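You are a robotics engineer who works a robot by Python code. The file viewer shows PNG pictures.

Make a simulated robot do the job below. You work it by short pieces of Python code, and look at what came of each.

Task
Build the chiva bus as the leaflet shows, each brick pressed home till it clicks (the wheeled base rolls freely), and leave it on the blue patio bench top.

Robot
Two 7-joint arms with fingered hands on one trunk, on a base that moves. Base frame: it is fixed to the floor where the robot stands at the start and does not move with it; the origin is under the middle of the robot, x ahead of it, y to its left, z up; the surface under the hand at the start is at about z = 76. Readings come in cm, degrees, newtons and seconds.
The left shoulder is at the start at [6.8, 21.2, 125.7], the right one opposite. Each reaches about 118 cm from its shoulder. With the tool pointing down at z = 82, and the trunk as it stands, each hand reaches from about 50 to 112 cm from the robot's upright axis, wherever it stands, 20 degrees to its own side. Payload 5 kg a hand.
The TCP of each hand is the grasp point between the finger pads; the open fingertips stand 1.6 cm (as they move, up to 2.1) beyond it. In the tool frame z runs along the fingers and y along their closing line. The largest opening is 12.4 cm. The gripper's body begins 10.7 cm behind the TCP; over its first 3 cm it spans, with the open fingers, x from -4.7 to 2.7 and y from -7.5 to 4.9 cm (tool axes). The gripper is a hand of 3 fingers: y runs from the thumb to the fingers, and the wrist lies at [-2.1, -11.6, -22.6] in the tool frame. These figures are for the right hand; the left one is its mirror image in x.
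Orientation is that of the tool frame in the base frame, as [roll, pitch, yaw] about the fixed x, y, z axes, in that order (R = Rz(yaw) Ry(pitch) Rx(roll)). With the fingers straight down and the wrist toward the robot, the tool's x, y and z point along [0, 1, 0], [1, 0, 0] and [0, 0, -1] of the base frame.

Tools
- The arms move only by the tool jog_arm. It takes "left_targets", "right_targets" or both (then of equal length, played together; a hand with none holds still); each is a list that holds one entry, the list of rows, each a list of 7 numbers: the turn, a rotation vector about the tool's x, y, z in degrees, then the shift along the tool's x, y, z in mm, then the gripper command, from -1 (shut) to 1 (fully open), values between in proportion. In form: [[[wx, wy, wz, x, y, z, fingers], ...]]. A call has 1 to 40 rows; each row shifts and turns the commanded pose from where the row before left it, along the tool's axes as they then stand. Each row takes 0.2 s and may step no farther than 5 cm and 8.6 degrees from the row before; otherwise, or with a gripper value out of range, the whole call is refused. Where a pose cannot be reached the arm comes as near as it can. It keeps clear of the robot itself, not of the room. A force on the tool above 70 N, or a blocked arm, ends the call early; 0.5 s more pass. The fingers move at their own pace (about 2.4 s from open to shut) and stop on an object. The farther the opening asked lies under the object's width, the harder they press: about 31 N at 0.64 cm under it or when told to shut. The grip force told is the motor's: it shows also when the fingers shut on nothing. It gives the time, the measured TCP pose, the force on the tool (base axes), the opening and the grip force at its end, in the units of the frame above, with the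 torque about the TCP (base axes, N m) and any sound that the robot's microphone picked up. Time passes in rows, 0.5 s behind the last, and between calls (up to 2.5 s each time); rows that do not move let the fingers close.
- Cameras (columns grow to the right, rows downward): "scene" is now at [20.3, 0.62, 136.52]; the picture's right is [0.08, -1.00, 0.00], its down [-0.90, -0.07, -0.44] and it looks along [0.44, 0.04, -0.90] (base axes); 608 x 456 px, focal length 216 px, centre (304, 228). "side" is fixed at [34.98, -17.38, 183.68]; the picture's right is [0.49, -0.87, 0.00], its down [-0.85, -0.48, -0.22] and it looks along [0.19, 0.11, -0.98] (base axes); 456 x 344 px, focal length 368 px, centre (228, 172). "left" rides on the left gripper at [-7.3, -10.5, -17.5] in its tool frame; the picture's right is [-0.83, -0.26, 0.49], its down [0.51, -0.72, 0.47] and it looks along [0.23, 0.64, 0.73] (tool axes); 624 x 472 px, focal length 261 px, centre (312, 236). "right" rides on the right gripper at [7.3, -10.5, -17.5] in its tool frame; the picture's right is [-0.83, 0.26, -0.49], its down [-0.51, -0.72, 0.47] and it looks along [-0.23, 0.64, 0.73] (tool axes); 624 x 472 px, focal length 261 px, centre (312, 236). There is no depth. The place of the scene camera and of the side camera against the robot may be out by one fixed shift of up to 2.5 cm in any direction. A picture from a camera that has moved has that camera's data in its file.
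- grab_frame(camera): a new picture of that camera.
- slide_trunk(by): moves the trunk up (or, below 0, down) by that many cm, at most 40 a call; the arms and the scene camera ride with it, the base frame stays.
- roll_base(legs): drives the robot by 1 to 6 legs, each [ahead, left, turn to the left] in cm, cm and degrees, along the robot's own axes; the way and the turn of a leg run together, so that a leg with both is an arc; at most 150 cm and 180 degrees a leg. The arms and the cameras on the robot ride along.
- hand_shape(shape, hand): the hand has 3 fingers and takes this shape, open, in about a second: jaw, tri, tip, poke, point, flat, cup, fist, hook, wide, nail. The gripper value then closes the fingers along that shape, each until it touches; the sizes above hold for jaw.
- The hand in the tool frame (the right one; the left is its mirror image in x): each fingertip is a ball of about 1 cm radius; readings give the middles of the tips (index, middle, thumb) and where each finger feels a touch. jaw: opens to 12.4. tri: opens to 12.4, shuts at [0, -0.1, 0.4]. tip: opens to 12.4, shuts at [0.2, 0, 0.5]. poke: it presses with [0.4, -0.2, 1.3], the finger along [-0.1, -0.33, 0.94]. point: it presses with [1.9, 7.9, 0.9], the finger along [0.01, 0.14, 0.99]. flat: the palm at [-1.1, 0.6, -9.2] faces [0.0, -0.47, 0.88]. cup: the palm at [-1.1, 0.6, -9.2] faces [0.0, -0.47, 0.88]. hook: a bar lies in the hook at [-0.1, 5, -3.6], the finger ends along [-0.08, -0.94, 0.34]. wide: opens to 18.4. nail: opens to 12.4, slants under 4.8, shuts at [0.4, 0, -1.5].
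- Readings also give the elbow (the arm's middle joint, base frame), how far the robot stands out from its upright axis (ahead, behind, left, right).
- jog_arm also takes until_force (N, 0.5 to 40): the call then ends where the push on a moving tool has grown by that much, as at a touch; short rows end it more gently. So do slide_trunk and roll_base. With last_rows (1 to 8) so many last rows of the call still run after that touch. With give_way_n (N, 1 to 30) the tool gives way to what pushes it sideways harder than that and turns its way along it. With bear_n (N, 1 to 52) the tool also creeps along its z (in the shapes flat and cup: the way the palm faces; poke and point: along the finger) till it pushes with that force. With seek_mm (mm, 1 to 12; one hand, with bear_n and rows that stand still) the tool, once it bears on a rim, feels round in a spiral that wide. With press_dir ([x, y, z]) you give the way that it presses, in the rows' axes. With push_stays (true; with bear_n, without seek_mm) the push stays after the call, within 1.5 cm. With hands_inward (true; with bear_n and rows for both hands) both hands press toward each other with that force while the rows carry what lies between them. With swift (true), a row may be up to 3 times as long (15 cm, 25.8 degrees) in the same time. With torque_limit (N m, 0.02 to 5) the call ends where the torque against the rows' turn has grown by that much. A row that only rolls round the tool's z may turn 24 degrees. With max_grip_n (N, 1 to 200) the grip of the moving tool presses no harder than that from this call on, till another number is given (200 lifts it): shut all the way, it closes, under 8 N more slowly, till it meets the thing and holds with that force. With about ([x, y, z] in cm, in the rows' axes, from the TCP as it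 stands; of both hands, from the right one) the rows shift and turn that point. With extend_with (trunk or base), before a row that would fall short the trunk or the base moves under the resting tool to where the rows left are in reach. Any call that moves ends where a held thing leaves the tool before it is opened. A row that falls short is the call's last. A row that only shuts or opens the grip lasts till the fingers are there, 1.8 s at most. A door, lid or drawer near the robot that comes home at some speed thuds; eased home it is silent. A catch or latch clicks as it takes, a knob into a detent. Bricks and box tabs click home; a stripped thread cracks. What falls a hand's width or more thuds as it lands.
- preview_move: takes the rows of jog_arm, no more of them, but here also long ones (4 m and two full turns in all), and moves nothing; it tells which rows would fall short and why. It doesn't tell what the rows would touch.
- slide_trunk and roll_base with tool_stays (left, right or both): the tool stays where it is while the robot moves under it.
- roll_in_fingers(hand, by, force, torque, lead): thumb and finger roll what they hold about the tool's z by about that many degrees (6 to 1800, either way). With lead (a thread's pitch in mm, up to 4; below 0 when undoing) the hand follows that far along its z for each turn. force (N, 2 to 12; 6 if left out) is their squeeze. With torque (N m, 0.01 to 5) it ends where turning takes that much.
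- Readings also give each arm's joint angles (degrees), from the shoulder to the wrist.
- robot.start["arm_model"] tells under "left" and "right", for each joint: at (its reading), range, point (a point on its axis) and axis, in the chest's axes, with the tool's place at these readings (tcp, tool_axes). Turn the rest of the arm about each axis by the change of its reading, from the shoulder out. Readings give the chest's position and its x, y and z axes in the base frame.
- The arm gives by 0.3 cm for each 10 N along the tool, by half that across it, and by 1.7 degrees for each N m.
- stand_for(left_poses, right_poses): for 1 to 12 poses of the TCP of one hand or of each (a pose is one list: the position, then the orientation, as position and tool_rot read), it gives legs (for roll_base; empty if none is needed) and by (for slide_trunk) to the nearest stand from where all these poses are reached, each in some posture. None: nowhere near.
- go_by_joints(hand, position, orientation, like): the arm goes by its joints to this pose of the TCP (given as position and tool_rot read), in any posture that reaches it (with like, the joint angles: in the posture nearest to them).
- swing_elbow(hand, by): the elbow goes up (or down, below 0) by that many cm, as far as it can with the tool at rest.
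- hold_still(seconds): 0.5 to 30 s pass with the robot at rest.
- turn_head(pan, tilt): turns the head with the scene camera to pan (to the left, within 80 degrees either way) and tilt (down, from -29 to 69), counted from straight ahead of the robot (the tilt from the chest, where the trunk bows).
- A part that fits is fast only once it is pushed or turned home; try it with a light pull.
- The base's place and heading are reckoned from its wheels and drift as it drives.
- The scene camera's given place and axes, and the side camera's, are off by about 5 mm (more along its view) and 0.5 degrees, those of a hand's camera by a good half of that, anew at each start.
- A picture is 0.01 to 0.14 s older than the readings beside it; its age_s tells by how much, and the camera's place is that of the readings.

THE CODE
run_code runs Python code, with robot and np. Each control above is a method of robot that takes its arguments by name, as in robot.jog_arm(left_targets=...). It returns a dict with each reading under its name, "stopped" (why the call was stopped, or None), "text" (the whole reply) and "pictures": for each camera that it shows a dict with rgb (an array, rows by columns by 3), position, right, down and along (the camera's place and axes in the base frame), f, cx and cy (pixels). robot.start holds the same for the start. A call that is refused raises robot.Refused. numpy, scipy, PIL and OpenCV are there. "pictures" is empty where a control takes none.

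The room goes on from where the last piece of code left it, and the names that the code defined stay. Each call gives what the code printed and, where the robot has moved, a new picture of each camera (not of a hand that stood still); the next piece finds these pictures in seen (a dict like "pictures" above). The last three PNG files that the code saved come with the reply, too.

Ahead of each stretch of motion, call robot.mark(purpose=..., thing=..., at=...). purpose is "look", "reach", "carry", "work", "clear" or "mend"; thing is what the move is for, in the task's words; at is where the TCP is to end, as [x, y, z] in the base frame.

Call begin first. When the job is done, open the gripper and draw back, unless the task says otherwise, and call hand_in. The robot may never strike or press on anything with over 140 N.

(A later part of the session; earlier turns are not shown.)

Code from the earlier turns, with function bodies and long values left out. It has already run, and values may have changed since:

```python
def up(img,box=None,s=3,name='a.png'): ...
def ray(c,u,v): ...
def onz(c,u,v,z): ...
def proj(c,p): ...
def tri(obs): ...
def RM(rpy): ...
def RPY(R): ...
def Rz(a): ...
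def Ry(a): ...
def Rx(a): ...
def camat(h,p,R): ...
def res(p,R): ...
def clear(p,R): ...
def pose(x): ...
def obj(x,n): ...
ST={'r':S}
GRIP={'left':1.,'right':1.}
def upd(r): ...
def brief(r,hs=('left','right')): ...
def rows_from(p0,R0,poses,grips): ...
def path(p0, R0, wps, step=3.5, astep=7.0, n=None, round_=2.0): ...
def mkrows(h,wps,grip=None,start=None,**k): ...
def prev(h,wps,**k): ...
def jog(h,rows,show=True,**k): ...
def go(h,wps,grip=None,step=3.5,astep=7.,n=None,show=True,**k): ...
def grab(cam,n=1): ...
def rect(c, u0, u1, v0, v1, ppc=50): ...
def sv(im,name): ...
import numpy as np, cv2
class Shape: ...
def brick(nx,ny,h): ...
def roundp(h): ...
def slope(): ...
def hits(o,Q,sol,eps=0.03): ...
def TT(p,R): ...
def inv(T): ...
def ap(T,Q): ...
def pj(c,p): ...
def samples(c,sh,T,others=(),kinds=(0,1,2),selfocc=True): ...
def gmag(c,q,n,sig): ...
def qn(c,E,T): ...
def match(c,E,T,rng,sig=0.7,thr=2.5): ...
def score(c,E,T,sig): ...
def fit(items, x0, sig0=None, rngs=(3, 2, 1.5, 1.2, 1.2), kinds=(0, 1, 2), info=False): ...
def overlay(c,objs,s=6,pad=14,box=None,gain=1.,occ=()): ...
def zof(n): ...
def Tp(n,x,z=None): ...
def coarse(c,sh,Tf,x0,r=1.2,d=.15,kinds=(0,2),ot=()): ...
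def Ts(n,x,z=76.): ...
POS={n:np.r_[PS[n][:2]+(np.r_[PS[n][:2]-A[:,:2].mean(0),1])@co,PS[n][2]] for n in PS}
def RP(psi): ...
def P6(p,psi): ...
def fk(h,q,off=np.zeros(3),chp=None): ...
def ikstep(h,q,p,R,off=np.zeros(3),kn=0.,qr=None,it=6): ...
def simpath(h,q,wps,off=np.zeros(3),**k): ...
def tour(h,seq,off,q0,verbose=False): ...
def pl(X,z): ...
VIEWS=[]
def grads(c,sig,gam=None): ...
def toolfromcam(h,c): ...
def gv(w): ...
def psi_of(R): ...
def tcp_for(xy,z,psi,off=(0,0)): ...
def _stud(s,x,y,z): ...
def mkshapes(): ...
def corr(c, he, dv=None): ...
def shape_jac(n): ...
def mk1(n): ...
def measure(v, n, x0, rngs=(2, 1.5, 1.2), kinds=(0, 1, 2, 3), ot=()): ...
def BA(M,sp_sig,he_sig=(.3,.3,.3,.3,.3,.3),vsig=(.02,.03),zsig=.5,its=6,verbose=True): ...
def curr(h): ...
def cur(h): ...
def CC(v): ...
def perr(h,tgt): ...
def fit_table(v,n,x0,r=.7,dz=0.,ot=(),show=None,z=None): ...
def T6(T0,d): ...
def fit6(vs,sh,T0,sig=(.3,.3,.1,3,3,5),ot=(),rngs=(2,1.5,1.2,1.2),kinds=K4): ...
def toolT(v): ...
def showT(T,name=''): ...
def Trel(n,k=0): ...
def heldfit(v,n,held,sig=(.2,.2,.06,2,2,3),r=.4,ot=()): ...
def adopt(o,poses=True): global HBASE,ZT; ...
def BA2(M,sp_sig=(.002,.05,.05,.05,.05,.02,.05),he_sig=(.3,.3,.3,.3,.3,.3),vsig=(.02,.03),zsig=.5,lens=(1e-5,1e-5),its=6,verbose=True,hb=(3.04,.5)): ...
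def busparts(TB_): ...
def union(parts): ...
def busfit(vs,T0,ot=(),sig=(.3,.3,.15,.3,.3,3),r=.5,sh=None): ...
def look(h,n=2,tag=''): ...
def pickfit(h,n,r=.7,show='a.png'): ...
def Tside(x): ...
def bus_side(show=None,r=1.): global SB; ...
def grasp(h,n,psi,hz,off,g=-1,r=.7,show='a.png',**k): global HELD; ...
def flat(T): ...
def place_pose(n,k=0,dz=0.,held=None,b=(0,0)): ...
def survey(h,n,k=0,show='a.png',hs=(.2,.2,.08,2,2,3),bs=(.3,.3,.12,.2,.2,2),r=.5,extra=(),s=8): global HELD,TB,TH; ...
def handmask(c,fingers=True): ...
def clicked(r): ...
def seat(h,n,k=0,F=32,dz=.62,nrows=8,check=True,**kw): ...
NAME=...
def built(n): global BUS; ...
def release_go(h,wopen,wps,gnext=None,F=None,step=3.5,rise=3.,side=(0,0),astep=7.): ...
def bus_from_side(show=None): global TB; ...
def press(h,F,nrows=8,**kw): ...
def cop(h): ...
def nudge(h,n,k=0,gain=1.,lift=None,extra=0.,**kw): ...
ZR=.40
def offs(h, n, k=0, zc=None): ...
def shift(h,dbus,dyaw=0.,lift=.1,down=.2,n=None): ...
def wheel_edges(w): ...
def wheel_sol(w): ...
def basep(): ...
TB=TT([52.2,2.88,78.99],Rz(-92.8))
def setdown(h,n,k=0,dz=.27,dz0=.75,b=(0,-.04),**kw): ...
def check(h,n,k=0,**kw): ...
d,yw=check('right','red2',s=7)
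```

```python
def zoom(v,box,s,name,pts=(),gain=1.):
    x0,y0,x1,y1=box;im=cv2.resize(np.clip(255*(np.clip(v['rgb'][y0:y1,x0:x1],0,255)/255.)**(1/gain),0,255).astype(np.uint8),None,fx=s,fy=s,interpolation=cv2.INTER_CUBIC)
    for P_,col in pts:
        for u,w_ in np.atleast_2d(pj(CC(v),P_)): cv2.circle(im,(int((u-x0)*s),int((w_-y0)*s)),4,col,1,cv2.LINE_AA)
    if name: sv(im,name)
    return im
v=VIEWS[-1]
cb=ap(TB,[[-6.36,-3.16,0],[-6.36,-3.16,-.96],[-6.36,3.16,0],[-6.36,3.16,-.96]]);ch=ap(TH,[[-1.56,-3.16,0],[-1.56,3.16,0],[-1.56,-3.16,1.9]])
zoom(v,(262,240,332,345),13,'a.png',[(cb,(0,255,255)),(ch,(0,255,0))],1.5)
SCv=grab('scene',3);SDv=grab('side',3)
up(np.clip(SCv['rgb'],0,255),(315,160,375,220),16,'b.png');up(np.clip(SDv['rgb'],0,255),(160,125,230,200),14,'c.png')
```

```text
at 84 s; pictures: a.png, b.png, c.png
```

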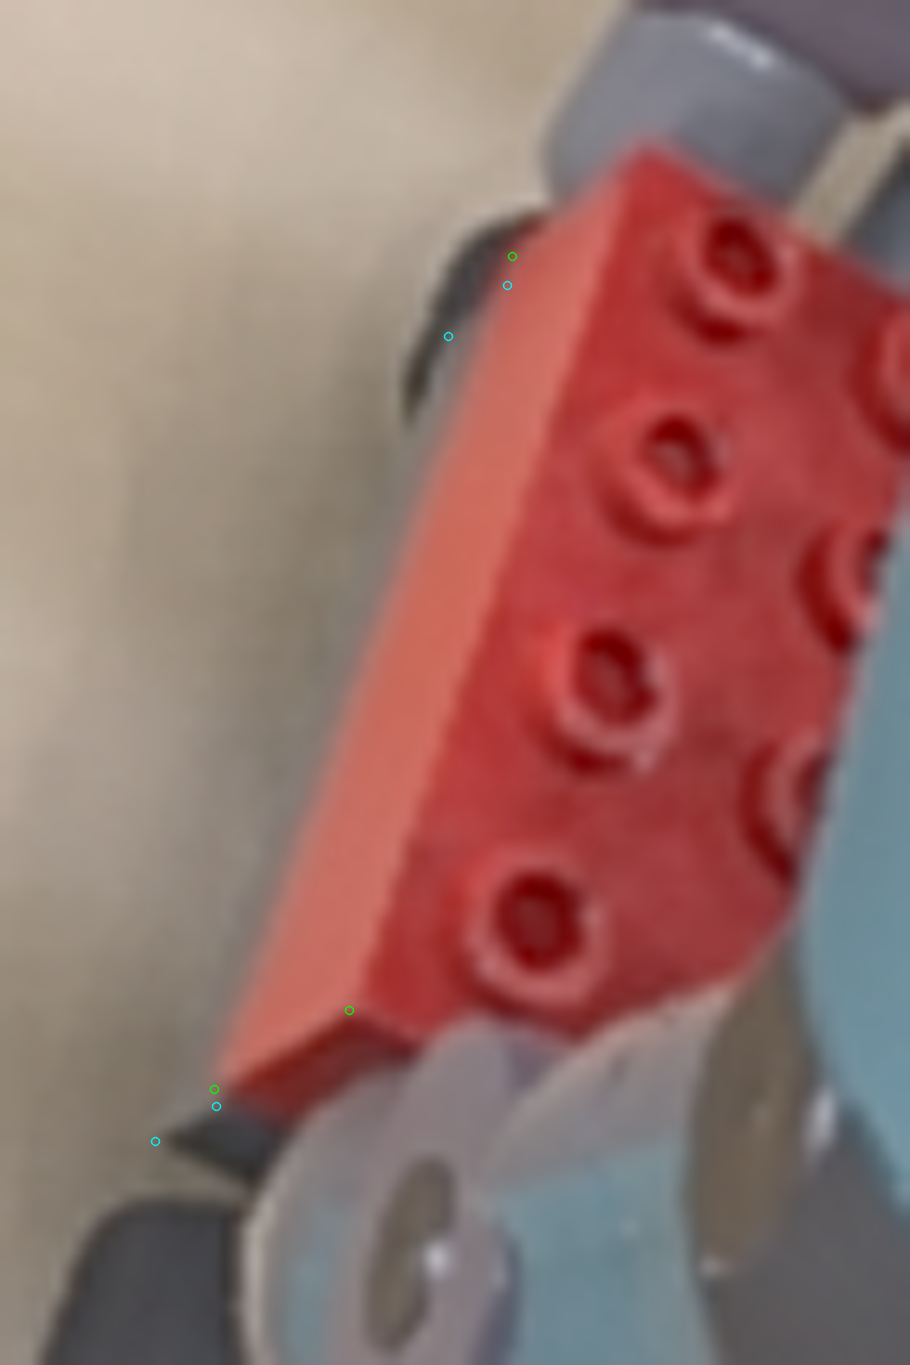

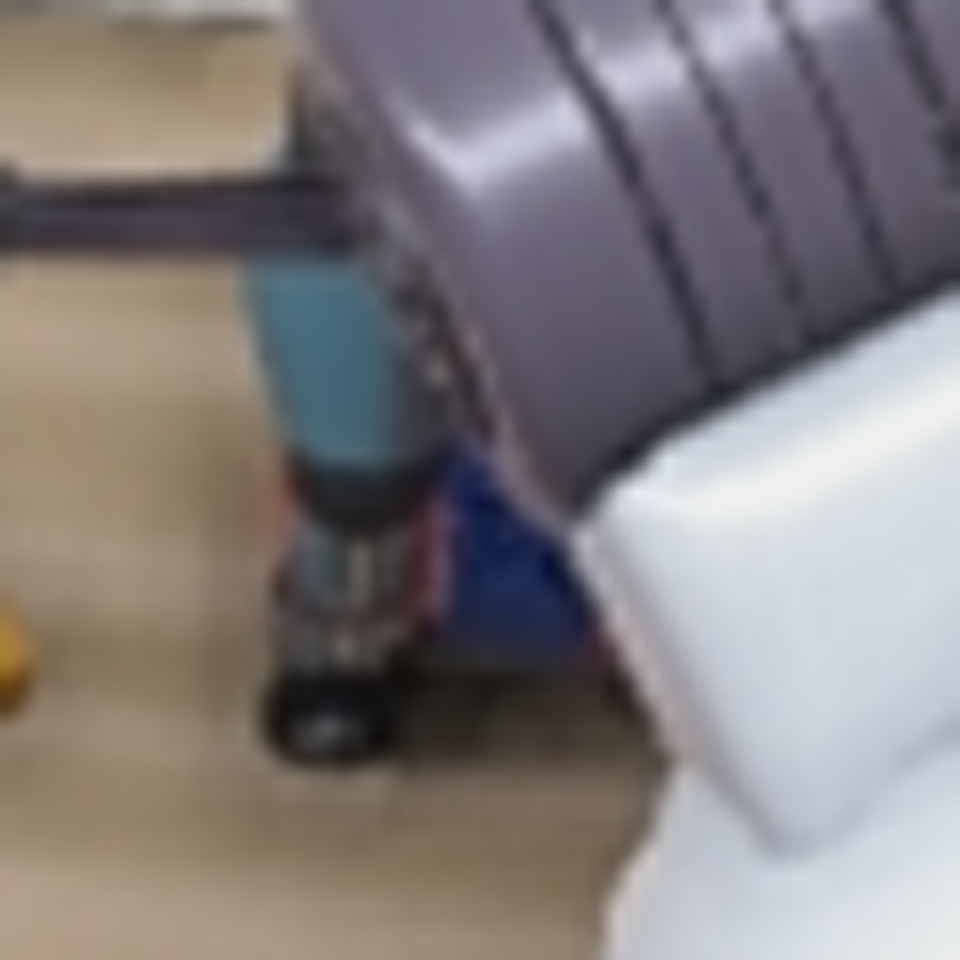

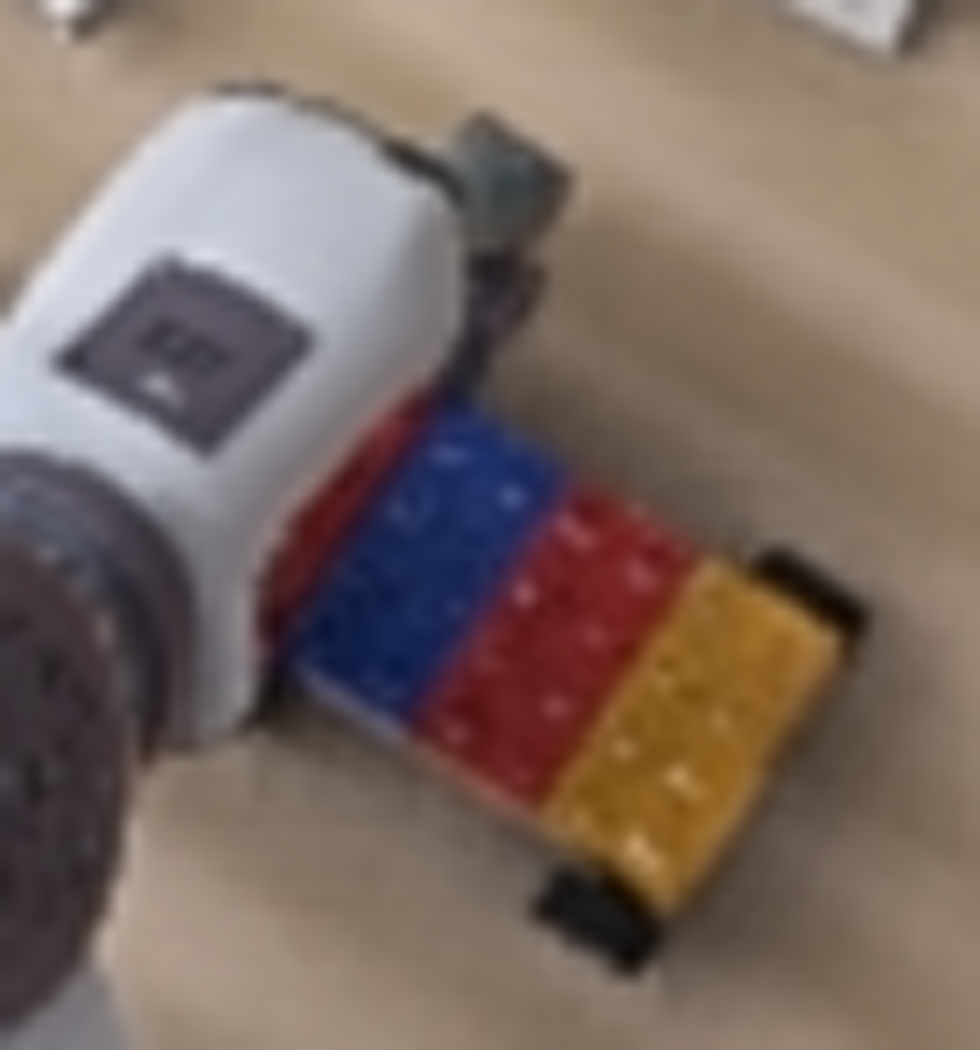

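```python
robot.mark(purpose='mend',thing=NAME['red2'],at=[52.6,7.85,81.4])
p,R=cur('right');e=flat(TB)[:3,:3]@[.17,.02,0]
ps=[(p+[0,0,.5],R),(p+[0,0,.5]+e*.3,R),(p+[0,0,.5]+e,R)]
r=jog('right',rows_from(p,R,ps,[-1]*3))
d,yw=check('right','red2',s=7,show=None)
fit_table(VIEWS[-1],'yel14',[50.8,16.3,-51.8],r=.4)
```

```text
t 84.8 stopped None
right [52.58, 7.85, 81.34] [179.8, 0.0, 87.0] F [0.0, 0.5, -0.1] T [0.0, 0.01, 0.01] w 5.25 gf 31.0 q [41.3, 14.5, -28.6, 119.8, 0.1, -95.0, 34.2]
  | right_touch: [[0.79, 2.98, 0.51], [-1.69, 3.11, 0.57], [0.05, -3.31, 0.39]]
  | right joints allow a turn about the tool's z of: [80.0, -250.0]
  fit6 d [-0.01  0.   -0.02 -0.1   0.08  0.04] 0.23 0.93 208 sd [0.06 0.03 0.07 0.62 0.6  0.33]
  in hand [-0.4  -0.29  1.78] rot [179.71   0.31 179.8 ]
  fit6 d [ 0.02 -0.03 -0.01  0.    0.06  0.04] 0.24 0.82 463 sd [0.01 0.02 0.03 0.17 0.16 0.11]
  bus [52.15  2.49 78.96] rot [ -0.06  -0.   -92.58]
  piece vs seat (piece axes) [-0.18 -0.03  0.61] rot [-0.04 -0.37 -0.1 ]
  offset [-0.18 -0.03  0.61] yaw -0.10
  yel14 [ 50.86  16.44 -52.16] 0.29 0.91 227
at 85 s; pictures: scene, side
```

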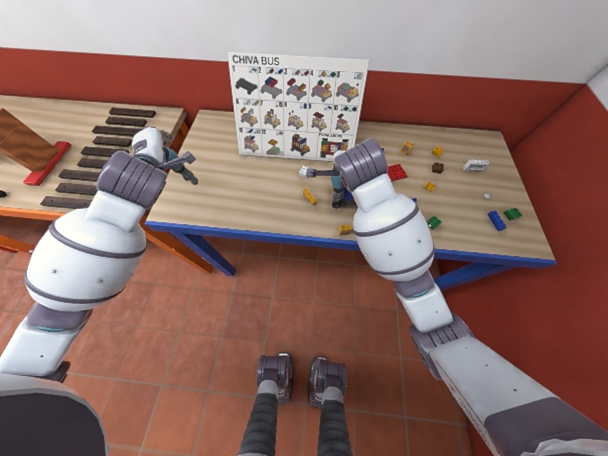

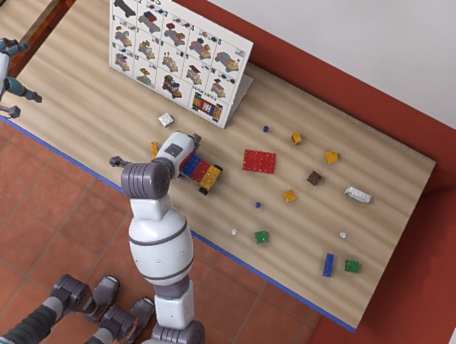

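```python
p,R=cur('right');e=flat(TB)[:3,:3]@[.17,.03,0]
ps=[(p,R),(p+e*.3,R),(p+e,R)]
r=jog('right',rows_from(p,R,ps,[-1]*3),max_grip_n=8)
d,yw=check('right','red2',s=7)
fit_table(VIEWS[-1],'yel14',[50.8,16.3,-51.8],r=.4);print(r['right_fingertips'])
```

```text
t 85.8 stopped None
right [52.6, 7.69, 81.39] [179.8, 0.0, 87.0] F [-0.7, -0.4, -0.9] T [0.01, -0.02, 0.02] w 5.63 gf 9.4 q [41.2, 14.7, -28.5, 119.8, 0.2, -94.9, 34.1]
  | right_touch: [[0.88, 2.95, 0.42], [-1.64, 2.91, 0.57], [-0.01, -3.41, 0.43]]
  | right joints allow a turn about the tool's z of: [80.0, -250.0]
  fit6 d [ 0.04  0.03  0.    1.03 -0.39  0.32] 0.23 0.95 208 sd [0.06 0.04 0.07 0.66 0.6  0.33]
  in hand [-0.37 -0.41  1.78] rot [-179.94   -0.73  179.49]
  fit6 d [ 0.01 -0.01  0.06  0.02  0.01  0.  ] 0.27 0.79 438 sd [0.01 0.03 0.04 0.18 0.16 0.12]
  bus [52.16  2.22 79.01] rot [ -0.01   0.02 -92.58]
  piece vs seat (piece axes) [-0.26 -0.14  0.61] rot [0.24 0.69 0.23]
  offset [-0.26 -0.14  0.61] yaw 0.23
  yel14 [ 50.89  16.44 -52.12] 0.32 0.86 227
[[0.93, 3.58, 0.55], [-1.6, 3.64, 0.5], [-0.01, -4.28, 0.38]]
at 86 s; pictures: scene, right, side, a.png
```

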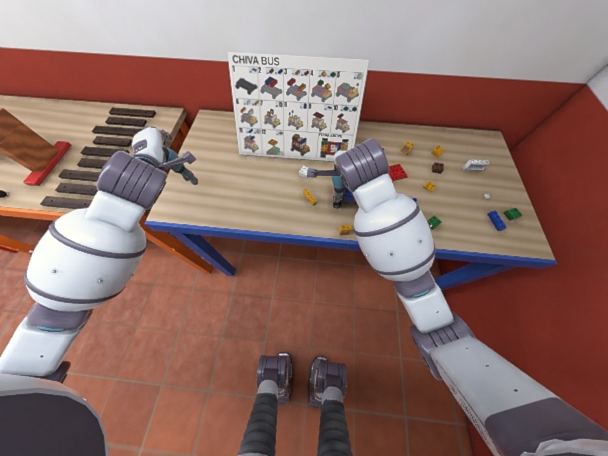

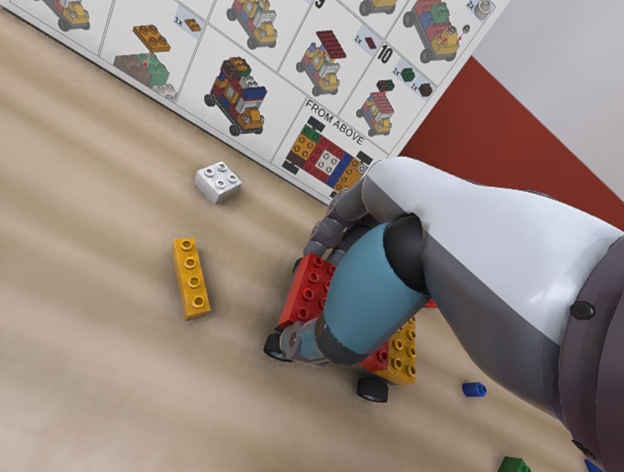

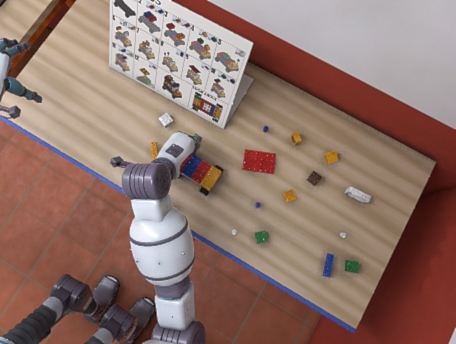

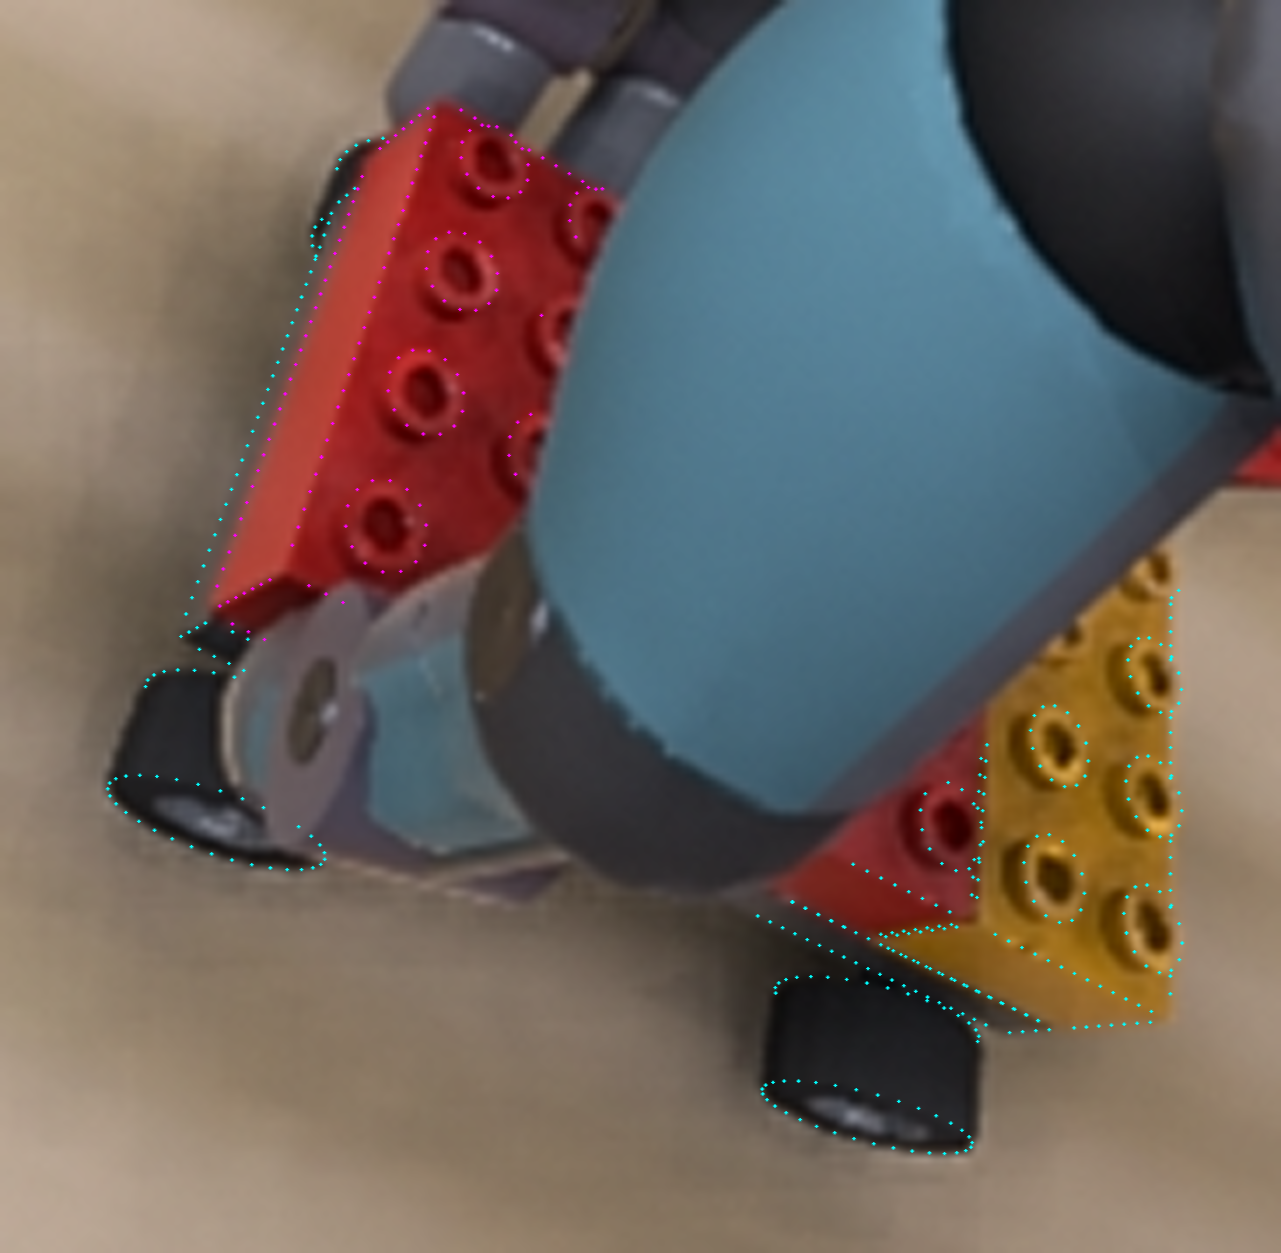

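```python
p,R=cur('right');B=flat(TB)[:3,:3]
ps=[(p+B@[0,.19,0],R),(p+B@[.12,.19,0],R),(p+B@[.25,.19,0],R)]
r=jog('right',rows_from(p,R,ps,[-1]*3))
d,yw=check('right','red2',s=7,show=None)
fit_table(VIEWS[-1],'yel14',[50.8,16.3,-51.8],r=.4);print(r['right_fingertips'])
```

```text
t 86.8 stopped None
right [52.82, 7.44, 81.33] [179.8, 0.0, 87.0] F [-0.8, 0.6, 0.0] T [0.01, 0.0, -0.01] w 5.68 gf 8.2 q [41.2, 14.8, -28.2, 119.7, 0.5, -94.8, 33.9]
  | right_touch: [[0.95, 2.94, 0.49], [-1.61, 2.85, 0.46], [-0.02, -3.38, 0.36]]
  | right joints allow a turn about the tool's z of: [80.0, -250.0]
  fit6 d [ 0.02 -0.01 -0.01 -0.73  0.11 -0.21] 0.23 0.93 209 sd [0.06 0.03 0.07 0.63 0.61 0.33]
  in hand [-0.38 -0.39  1.79] rot [179.98  -0.   179.7 ]
  fit6 d [ 0.   -0.   -0.03  0.    0.07  0.01] 0.24 0.84 472 sd [0.01 0.02 0.03 0.17 0.16 0.11]
  bus [52.15  2.29 78.99] rot [ -0.07   0.   -92.57]
  piece vs seat (piece axes) [-0.01  0.08  0.56] rot [0.22 0.01 0.  ]
  offset [-0.01  0.08  0.56] yaw 0.00
  yel14 [ 50.88  16.49 -52.37] 0.31 0.89 227
[[0.96, 3.68, 0.5], [-1.6, 3.64, 0.5], [-0.01, -4.18, 0.38]]
at 87 s; pictures: scene, side
```

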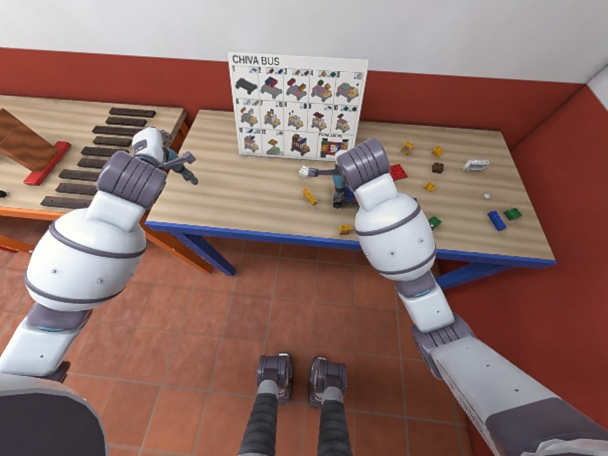

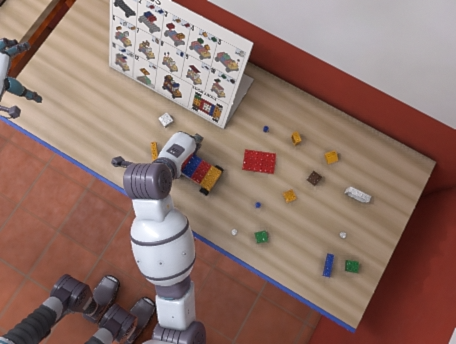

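```python
robot.mark(purpose='work',thing=NAME['red2'],at=[52.7,7.45,80.8])
p,R=cur('right');B=flat(TB)[:3,:3]
ps=[(p+B@[0,-.03,-.25],R),(p+B@[0,-.1,-.4],R)]
r=jog('right',rows_from(p,R,ps,[-1]*2))
d,yw=check('right','red2',s=7)
```

```text
t 87.5 stopped None
right [52.61, 7.43, 81.01] [179.8, 0.0, 87.0] F [1.3, 0.3, 2.6] T [0.0, 0.03, -0.01] w 5.78 gf 8.7 q [41.0, 14.8, -28.2, 119.6, 0.3, -94.5, 34.0]
  | right_touch: [[0.9, 3.0, 0.5], [-1.56, 2.99, 0.54], [-0.05, -3.47, 0.36]]
  | right joints allow a turn about the tool's z of: [80.0, -250.0]
  fit6 d [-0.   -0.02 -0.01 -0.29 -0.29  0.06] 0.22 0.93 210 sd [0.06 0.03 0.07 0.62 0.61 0.32]
  in hand [-0.4  -0.31  1.8 ] rot [-179.72    0.27  179.63]
  fit6 d [ 0.03 -0.01 -0.05 -0.02  0.03 -0.24] 0.25 0.79 467 sd [0.01 0.02 0.03 0.17 0.16 0.11]
  bus [52.09  2.27 78.94] rot [ -0.03  -0.02 -92.8 ]
  piece vs seat (piece axes) [0.05 0.05 0.31] rot [ 0.53 -0.29  0.28]
  contact at (piece axes) [-0.1  -1.74] F [1.3 0.3 2.6]
  offset [ 0.01 -0.    0.4 ] yaw 0.28
at 88 s; pictures: scene, side, a.png
```

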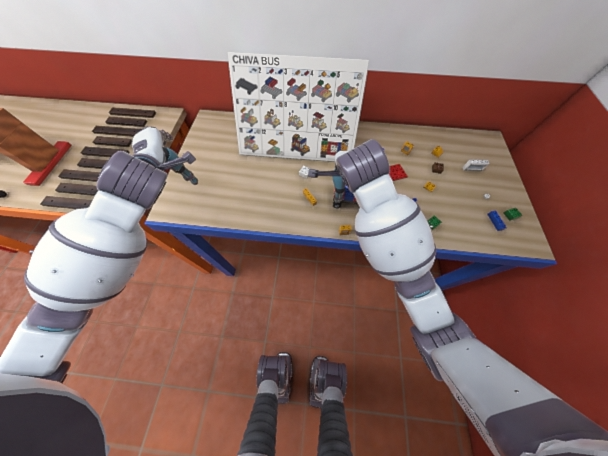

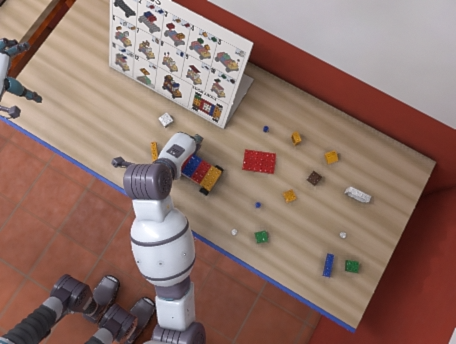

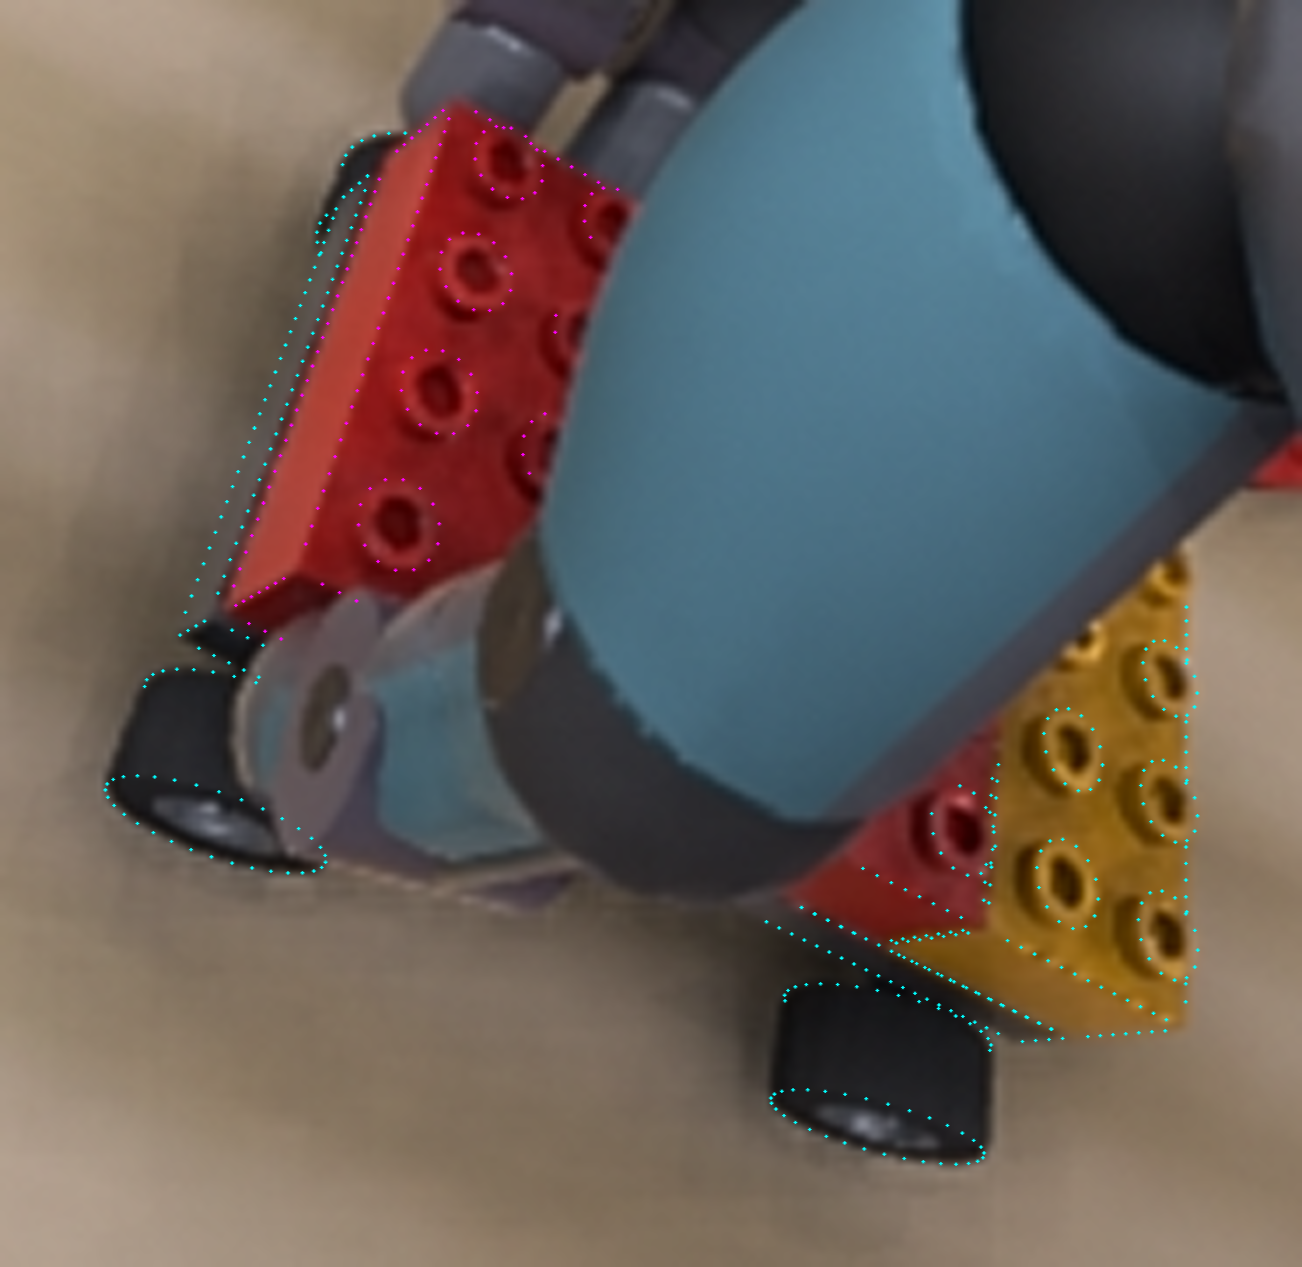

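```python
ok=press('right',34,nrows=9,max_grip_n=200);v=survey('right','red2',hs=(.2,.2,.15,2,2,3),r=.25,s=7)
```

```text
t 89.6 stopped None
right [52.66, 7.49, 80.56] [179.2, -0.3, 87.0] F [-0.9, -0.5, 31.6] T [0.01, 0.03, -0.03] w 5.42 gf 31.0 q [40.3, 14.8, -28.2, 119.0, 0.0, -92.7, 34.2]
  | right_touch: [[0.89, 2.98, 0.43], [-1.6, 3.04, 0.38], [-0.05, -3.41, 0.31]]
  | right joints allow a turn about the tool's z of: [80.0, -240.0]
  | heard: click
CLICK
  fit6 d [-0.05 -0.01  0.04  0.2  -0.02  0.2 ] 0.26 0.89 199 sd [0.08 0.04 0.1  0.68 0.7  0.38]
  in hand [-0.48 -0.19  1.76] rot [-179.71    0.07  179.43]
  fit6 d [-0.06  0.09  0.07 -0.01  0.08 -0.1 ] 0.24 0.82 479 sd [0.01 0.02 0.03 0.17 0.16 0.11]
  bus [52.1   2.35 79.  ] rot [ -0.08  -0.01 -92.91]
  piece vs seat (piece axes) [ 0.08  0.2  -0.24] rot [1.2  0.26 0.61]
at 90 s; pictures: scene, right, side, a.png
```

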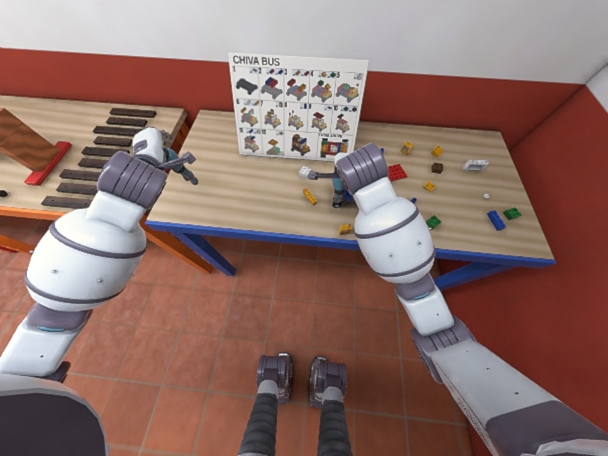

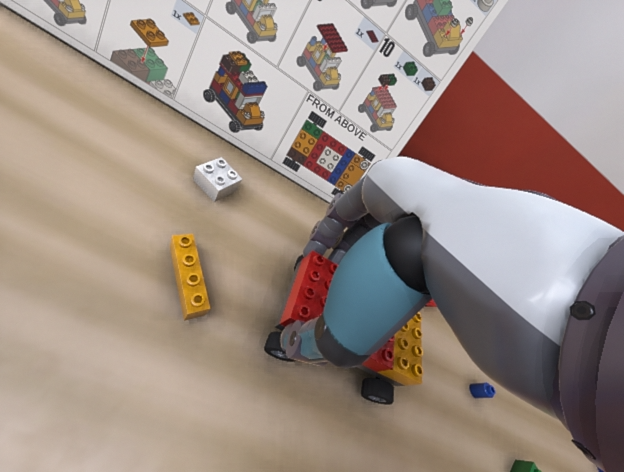

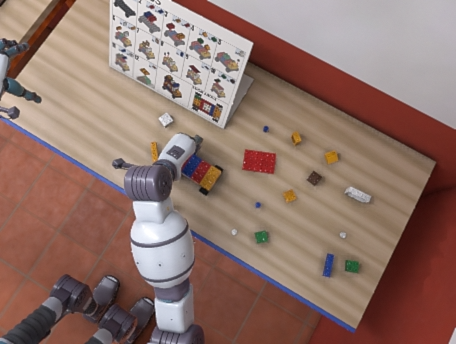

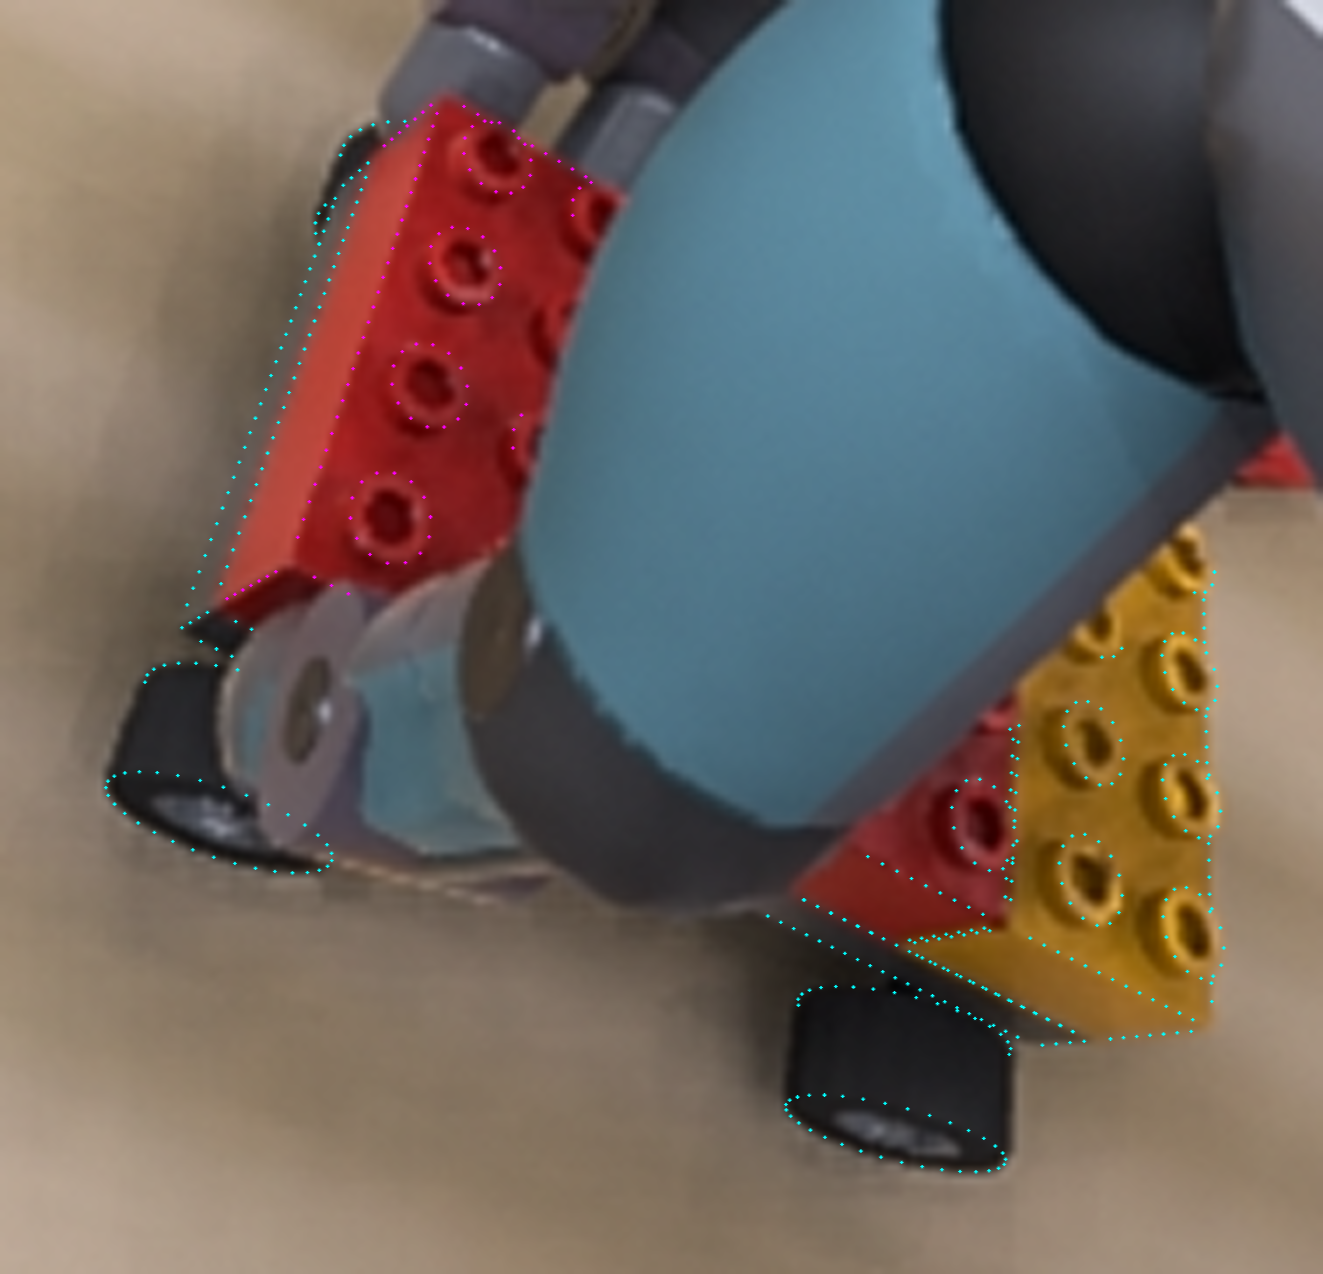

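```python
built('red2');TB=flat(TB)
x=POS['green1'];H=tcp_for(x[:2],81.3,x[2]+90,(-.35,-.2));print(x)
robot.mark(purpose='reach',thing=NAME['green1'],at=list(H[0]-[0,0,3.4]))
r=release_go('right',8.2,[(np.array([51.5,2,86.]),RP(2)),(H[0]+[1,4,3.2],RP(36)),H],gnext=gv(5.4),rise=3.3)
x=pickfit('right','green1');perr('right',H);TBk=TB.copy();bus_from_side('b.png');showT(TBk);print(r['right_fingertips'])
```

```text
[ 44.66 -23.4  -48.64]
t 94.1 stopped None
right [44.42, -23.14, 81.42] [-179.8, -0.3, 131.2] F [0.1, -0.7, 0.0] T [0.02, 0.01, -0.02] w 5.48 gf 0.0 q [20.3, 45.9, 6.8, 117.5, 64.9, -74.7, -24.9]
  | right joints allow a turn about the tool's z of: [180.0, -180.0]
  green1 [ 44.69 -23.31 -48.87] 0.23 0.86 190
  pose [ 44.42 -23.12  81.32] err [-0.17 -0.11  0.02] rot err [ 0.03  0.34 -0.01]
  side bus [ 51.5    2.55 -92.62] 0.27 0.79
  bus by side cam [52.18  2.24 78.92] rot [  0.     0.   -92.32]
   [52.1   2.35 79.  ] rot [  0.     0.   -92.91]
[[0.82, 3.59, 0.46], [-1.64, 3.72, 0.39], [0.01, -3.87, 0.28]]
at 94 s; pictures: scene, right, side, a.png, b.png
```

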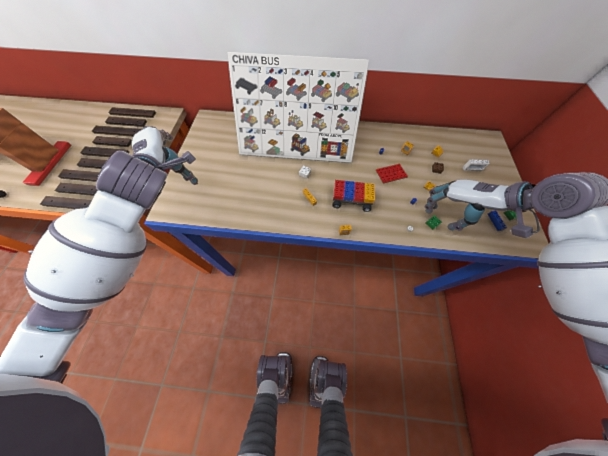

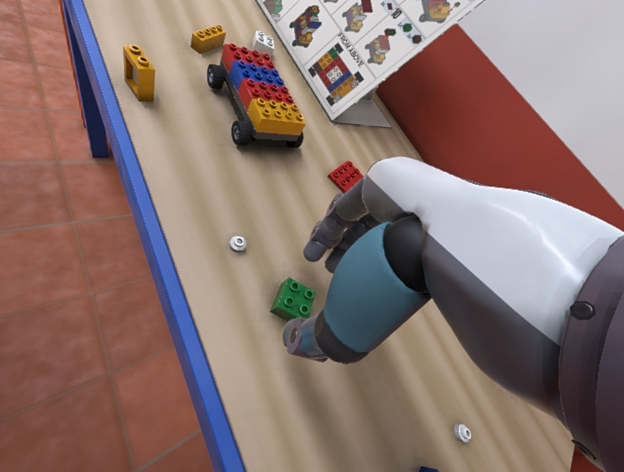

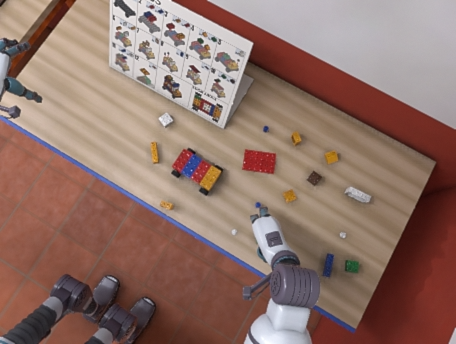

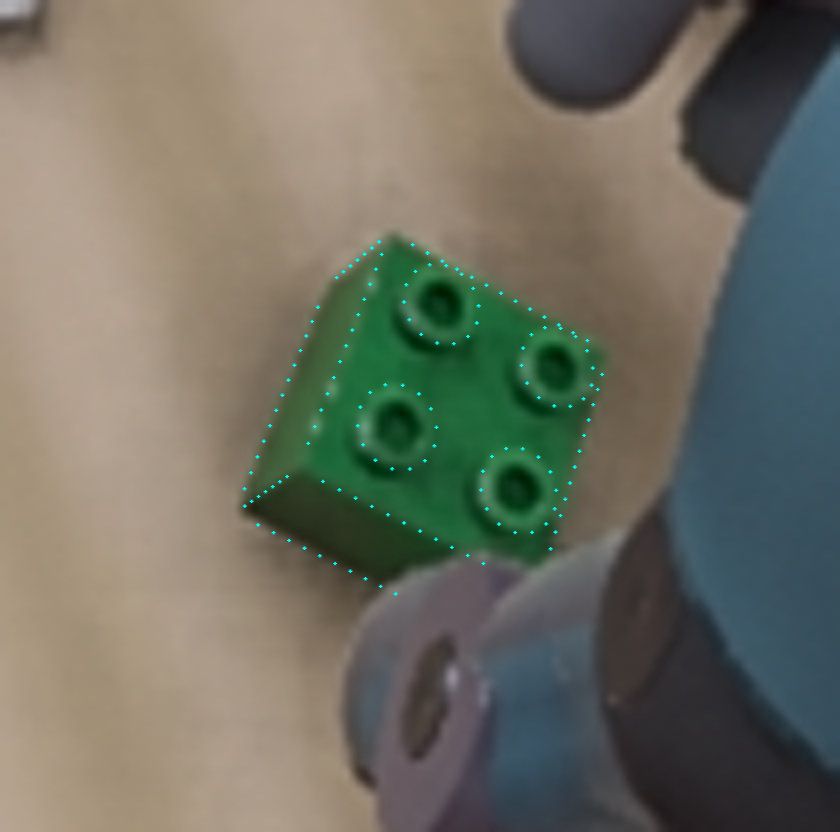

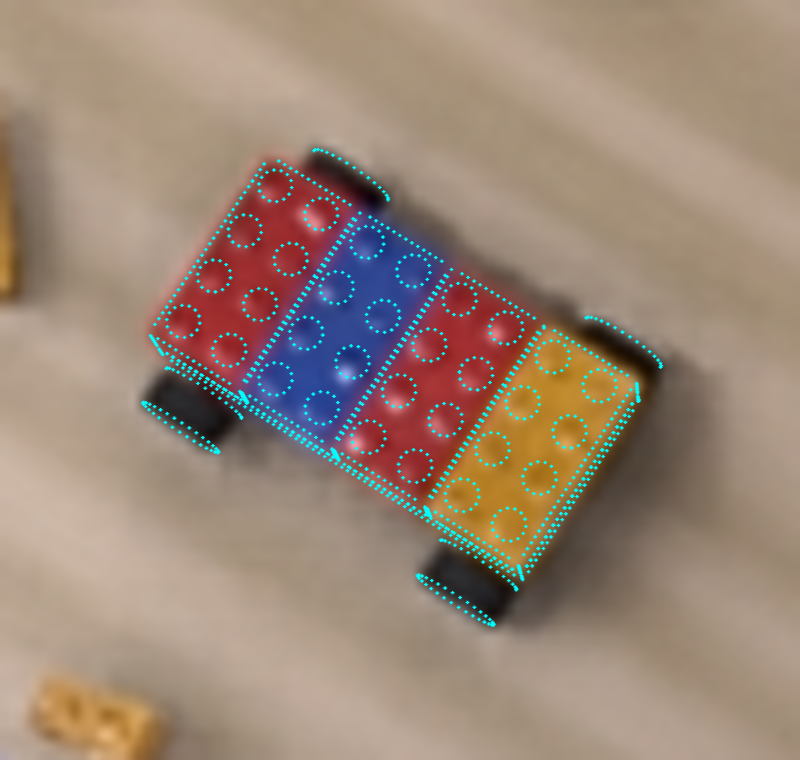

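```python
TB=TT([52.14,2.3,78.99],Rz(-92.7))
v=grasp('right','green1',POS['green1'][2]+90,1.97,(-.35,-.2),show='b.png')
print(ST['r']['right_fingertips'])
if ST['r']['right_grip_force']>15:
    H=place_pose('green1',dz=1.05);p,R=cur('right')
    robot.mark(purpose='carry',thing=NAME['green1'],at=list(place_pose('green1')[0]))
    r=go('right',[(p+[0,0,3],R),(p+[1.5,5,7.5],RP(33)),(H[0]+[-.5,-3,2.2],RP(0)),H])
    v=survey('right','green1',s=8);perr('right',H)
```

```text
t 96.8 stopped None
right [44.68, -22.93, 77.78] [-179.6, -0.2, 131.1] F [-0.1, -0.6, 0.8] T [0.01, 0.01, 0.02] w 2.76 gf 30.9 q [19.5, 44.5, 4.8, 114.9, 63.1, -71.9, -27.1]
  | right_touch: [[0.73, 1.41, 0.52], [-1.55, 1.54, 0.38], [0.01, -1.8, 0.2]]
  | right joints allow a turn about the tool's z of: [180.0, -180.0]
  pose [ 44.65 -22.98  77.75] err [ 0.03 -0.06 -0.09] rot err [-0.16  0.4   0.13]
  green1 [ 44.68 -23.5  -45.83] 0.31 0.82 110
  in hand [-0.42 -0.31  1.88] rot [-179.61    0.16  177.08]
[[0.83, 2.03, 0.46], [-1.57, 2.17, 0.35], [-0.02, -2.5, 0.37]]
t 99.4 stopped None
right [52.84, 4.29, 83.92] [-179.6, -0.4, 83.9] F [0.2, 0.3, -0.5] T [-0.02, 0.01, -0.01] w 2.4 gf 31.1 q [42.2, 16.2, -25.4, 121.8, 2.4, -98.5, 34.8]
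  | right_touch: [[0.82, 1.44, 0.51], [-1.6, 1.47, 0.34], [-0.06, -1.71, 0.3]]
  | right joints allow a turn about the tool's z of: [80.0, -250.0]
  fit6 d [-0.01 -0.06 -0.01 -0.49  0.9   0.72] 0.26 0.89 110 sd [0.06 0.04 0.07 0.88 1.06 0.8 ]
  in hand [-0.4  -0.32  1.89] rot [179.51   0.7  176.36]
  fit6 d [-0.02 -0.02  0.03 -0.01  0.04 -0.03] 0.27 0.83 847 sd [0.01 0.01 0.04 0.15 0.15 0.09]
  bus [52.02  2.26 79.02] rot [ -0.04  -0.01 -92.73]
  piece vs seat (piece axes) [-0.12  0.31  1.13] rot [-0.87 -0.31  0.37]
  pose [52.78  4.31 83.96] err [0.21 0.03 0.12] rot err [ 0.21  0.02 -0.38]
at 99 s; pictures: scene, right, side, b.png, a.png
```

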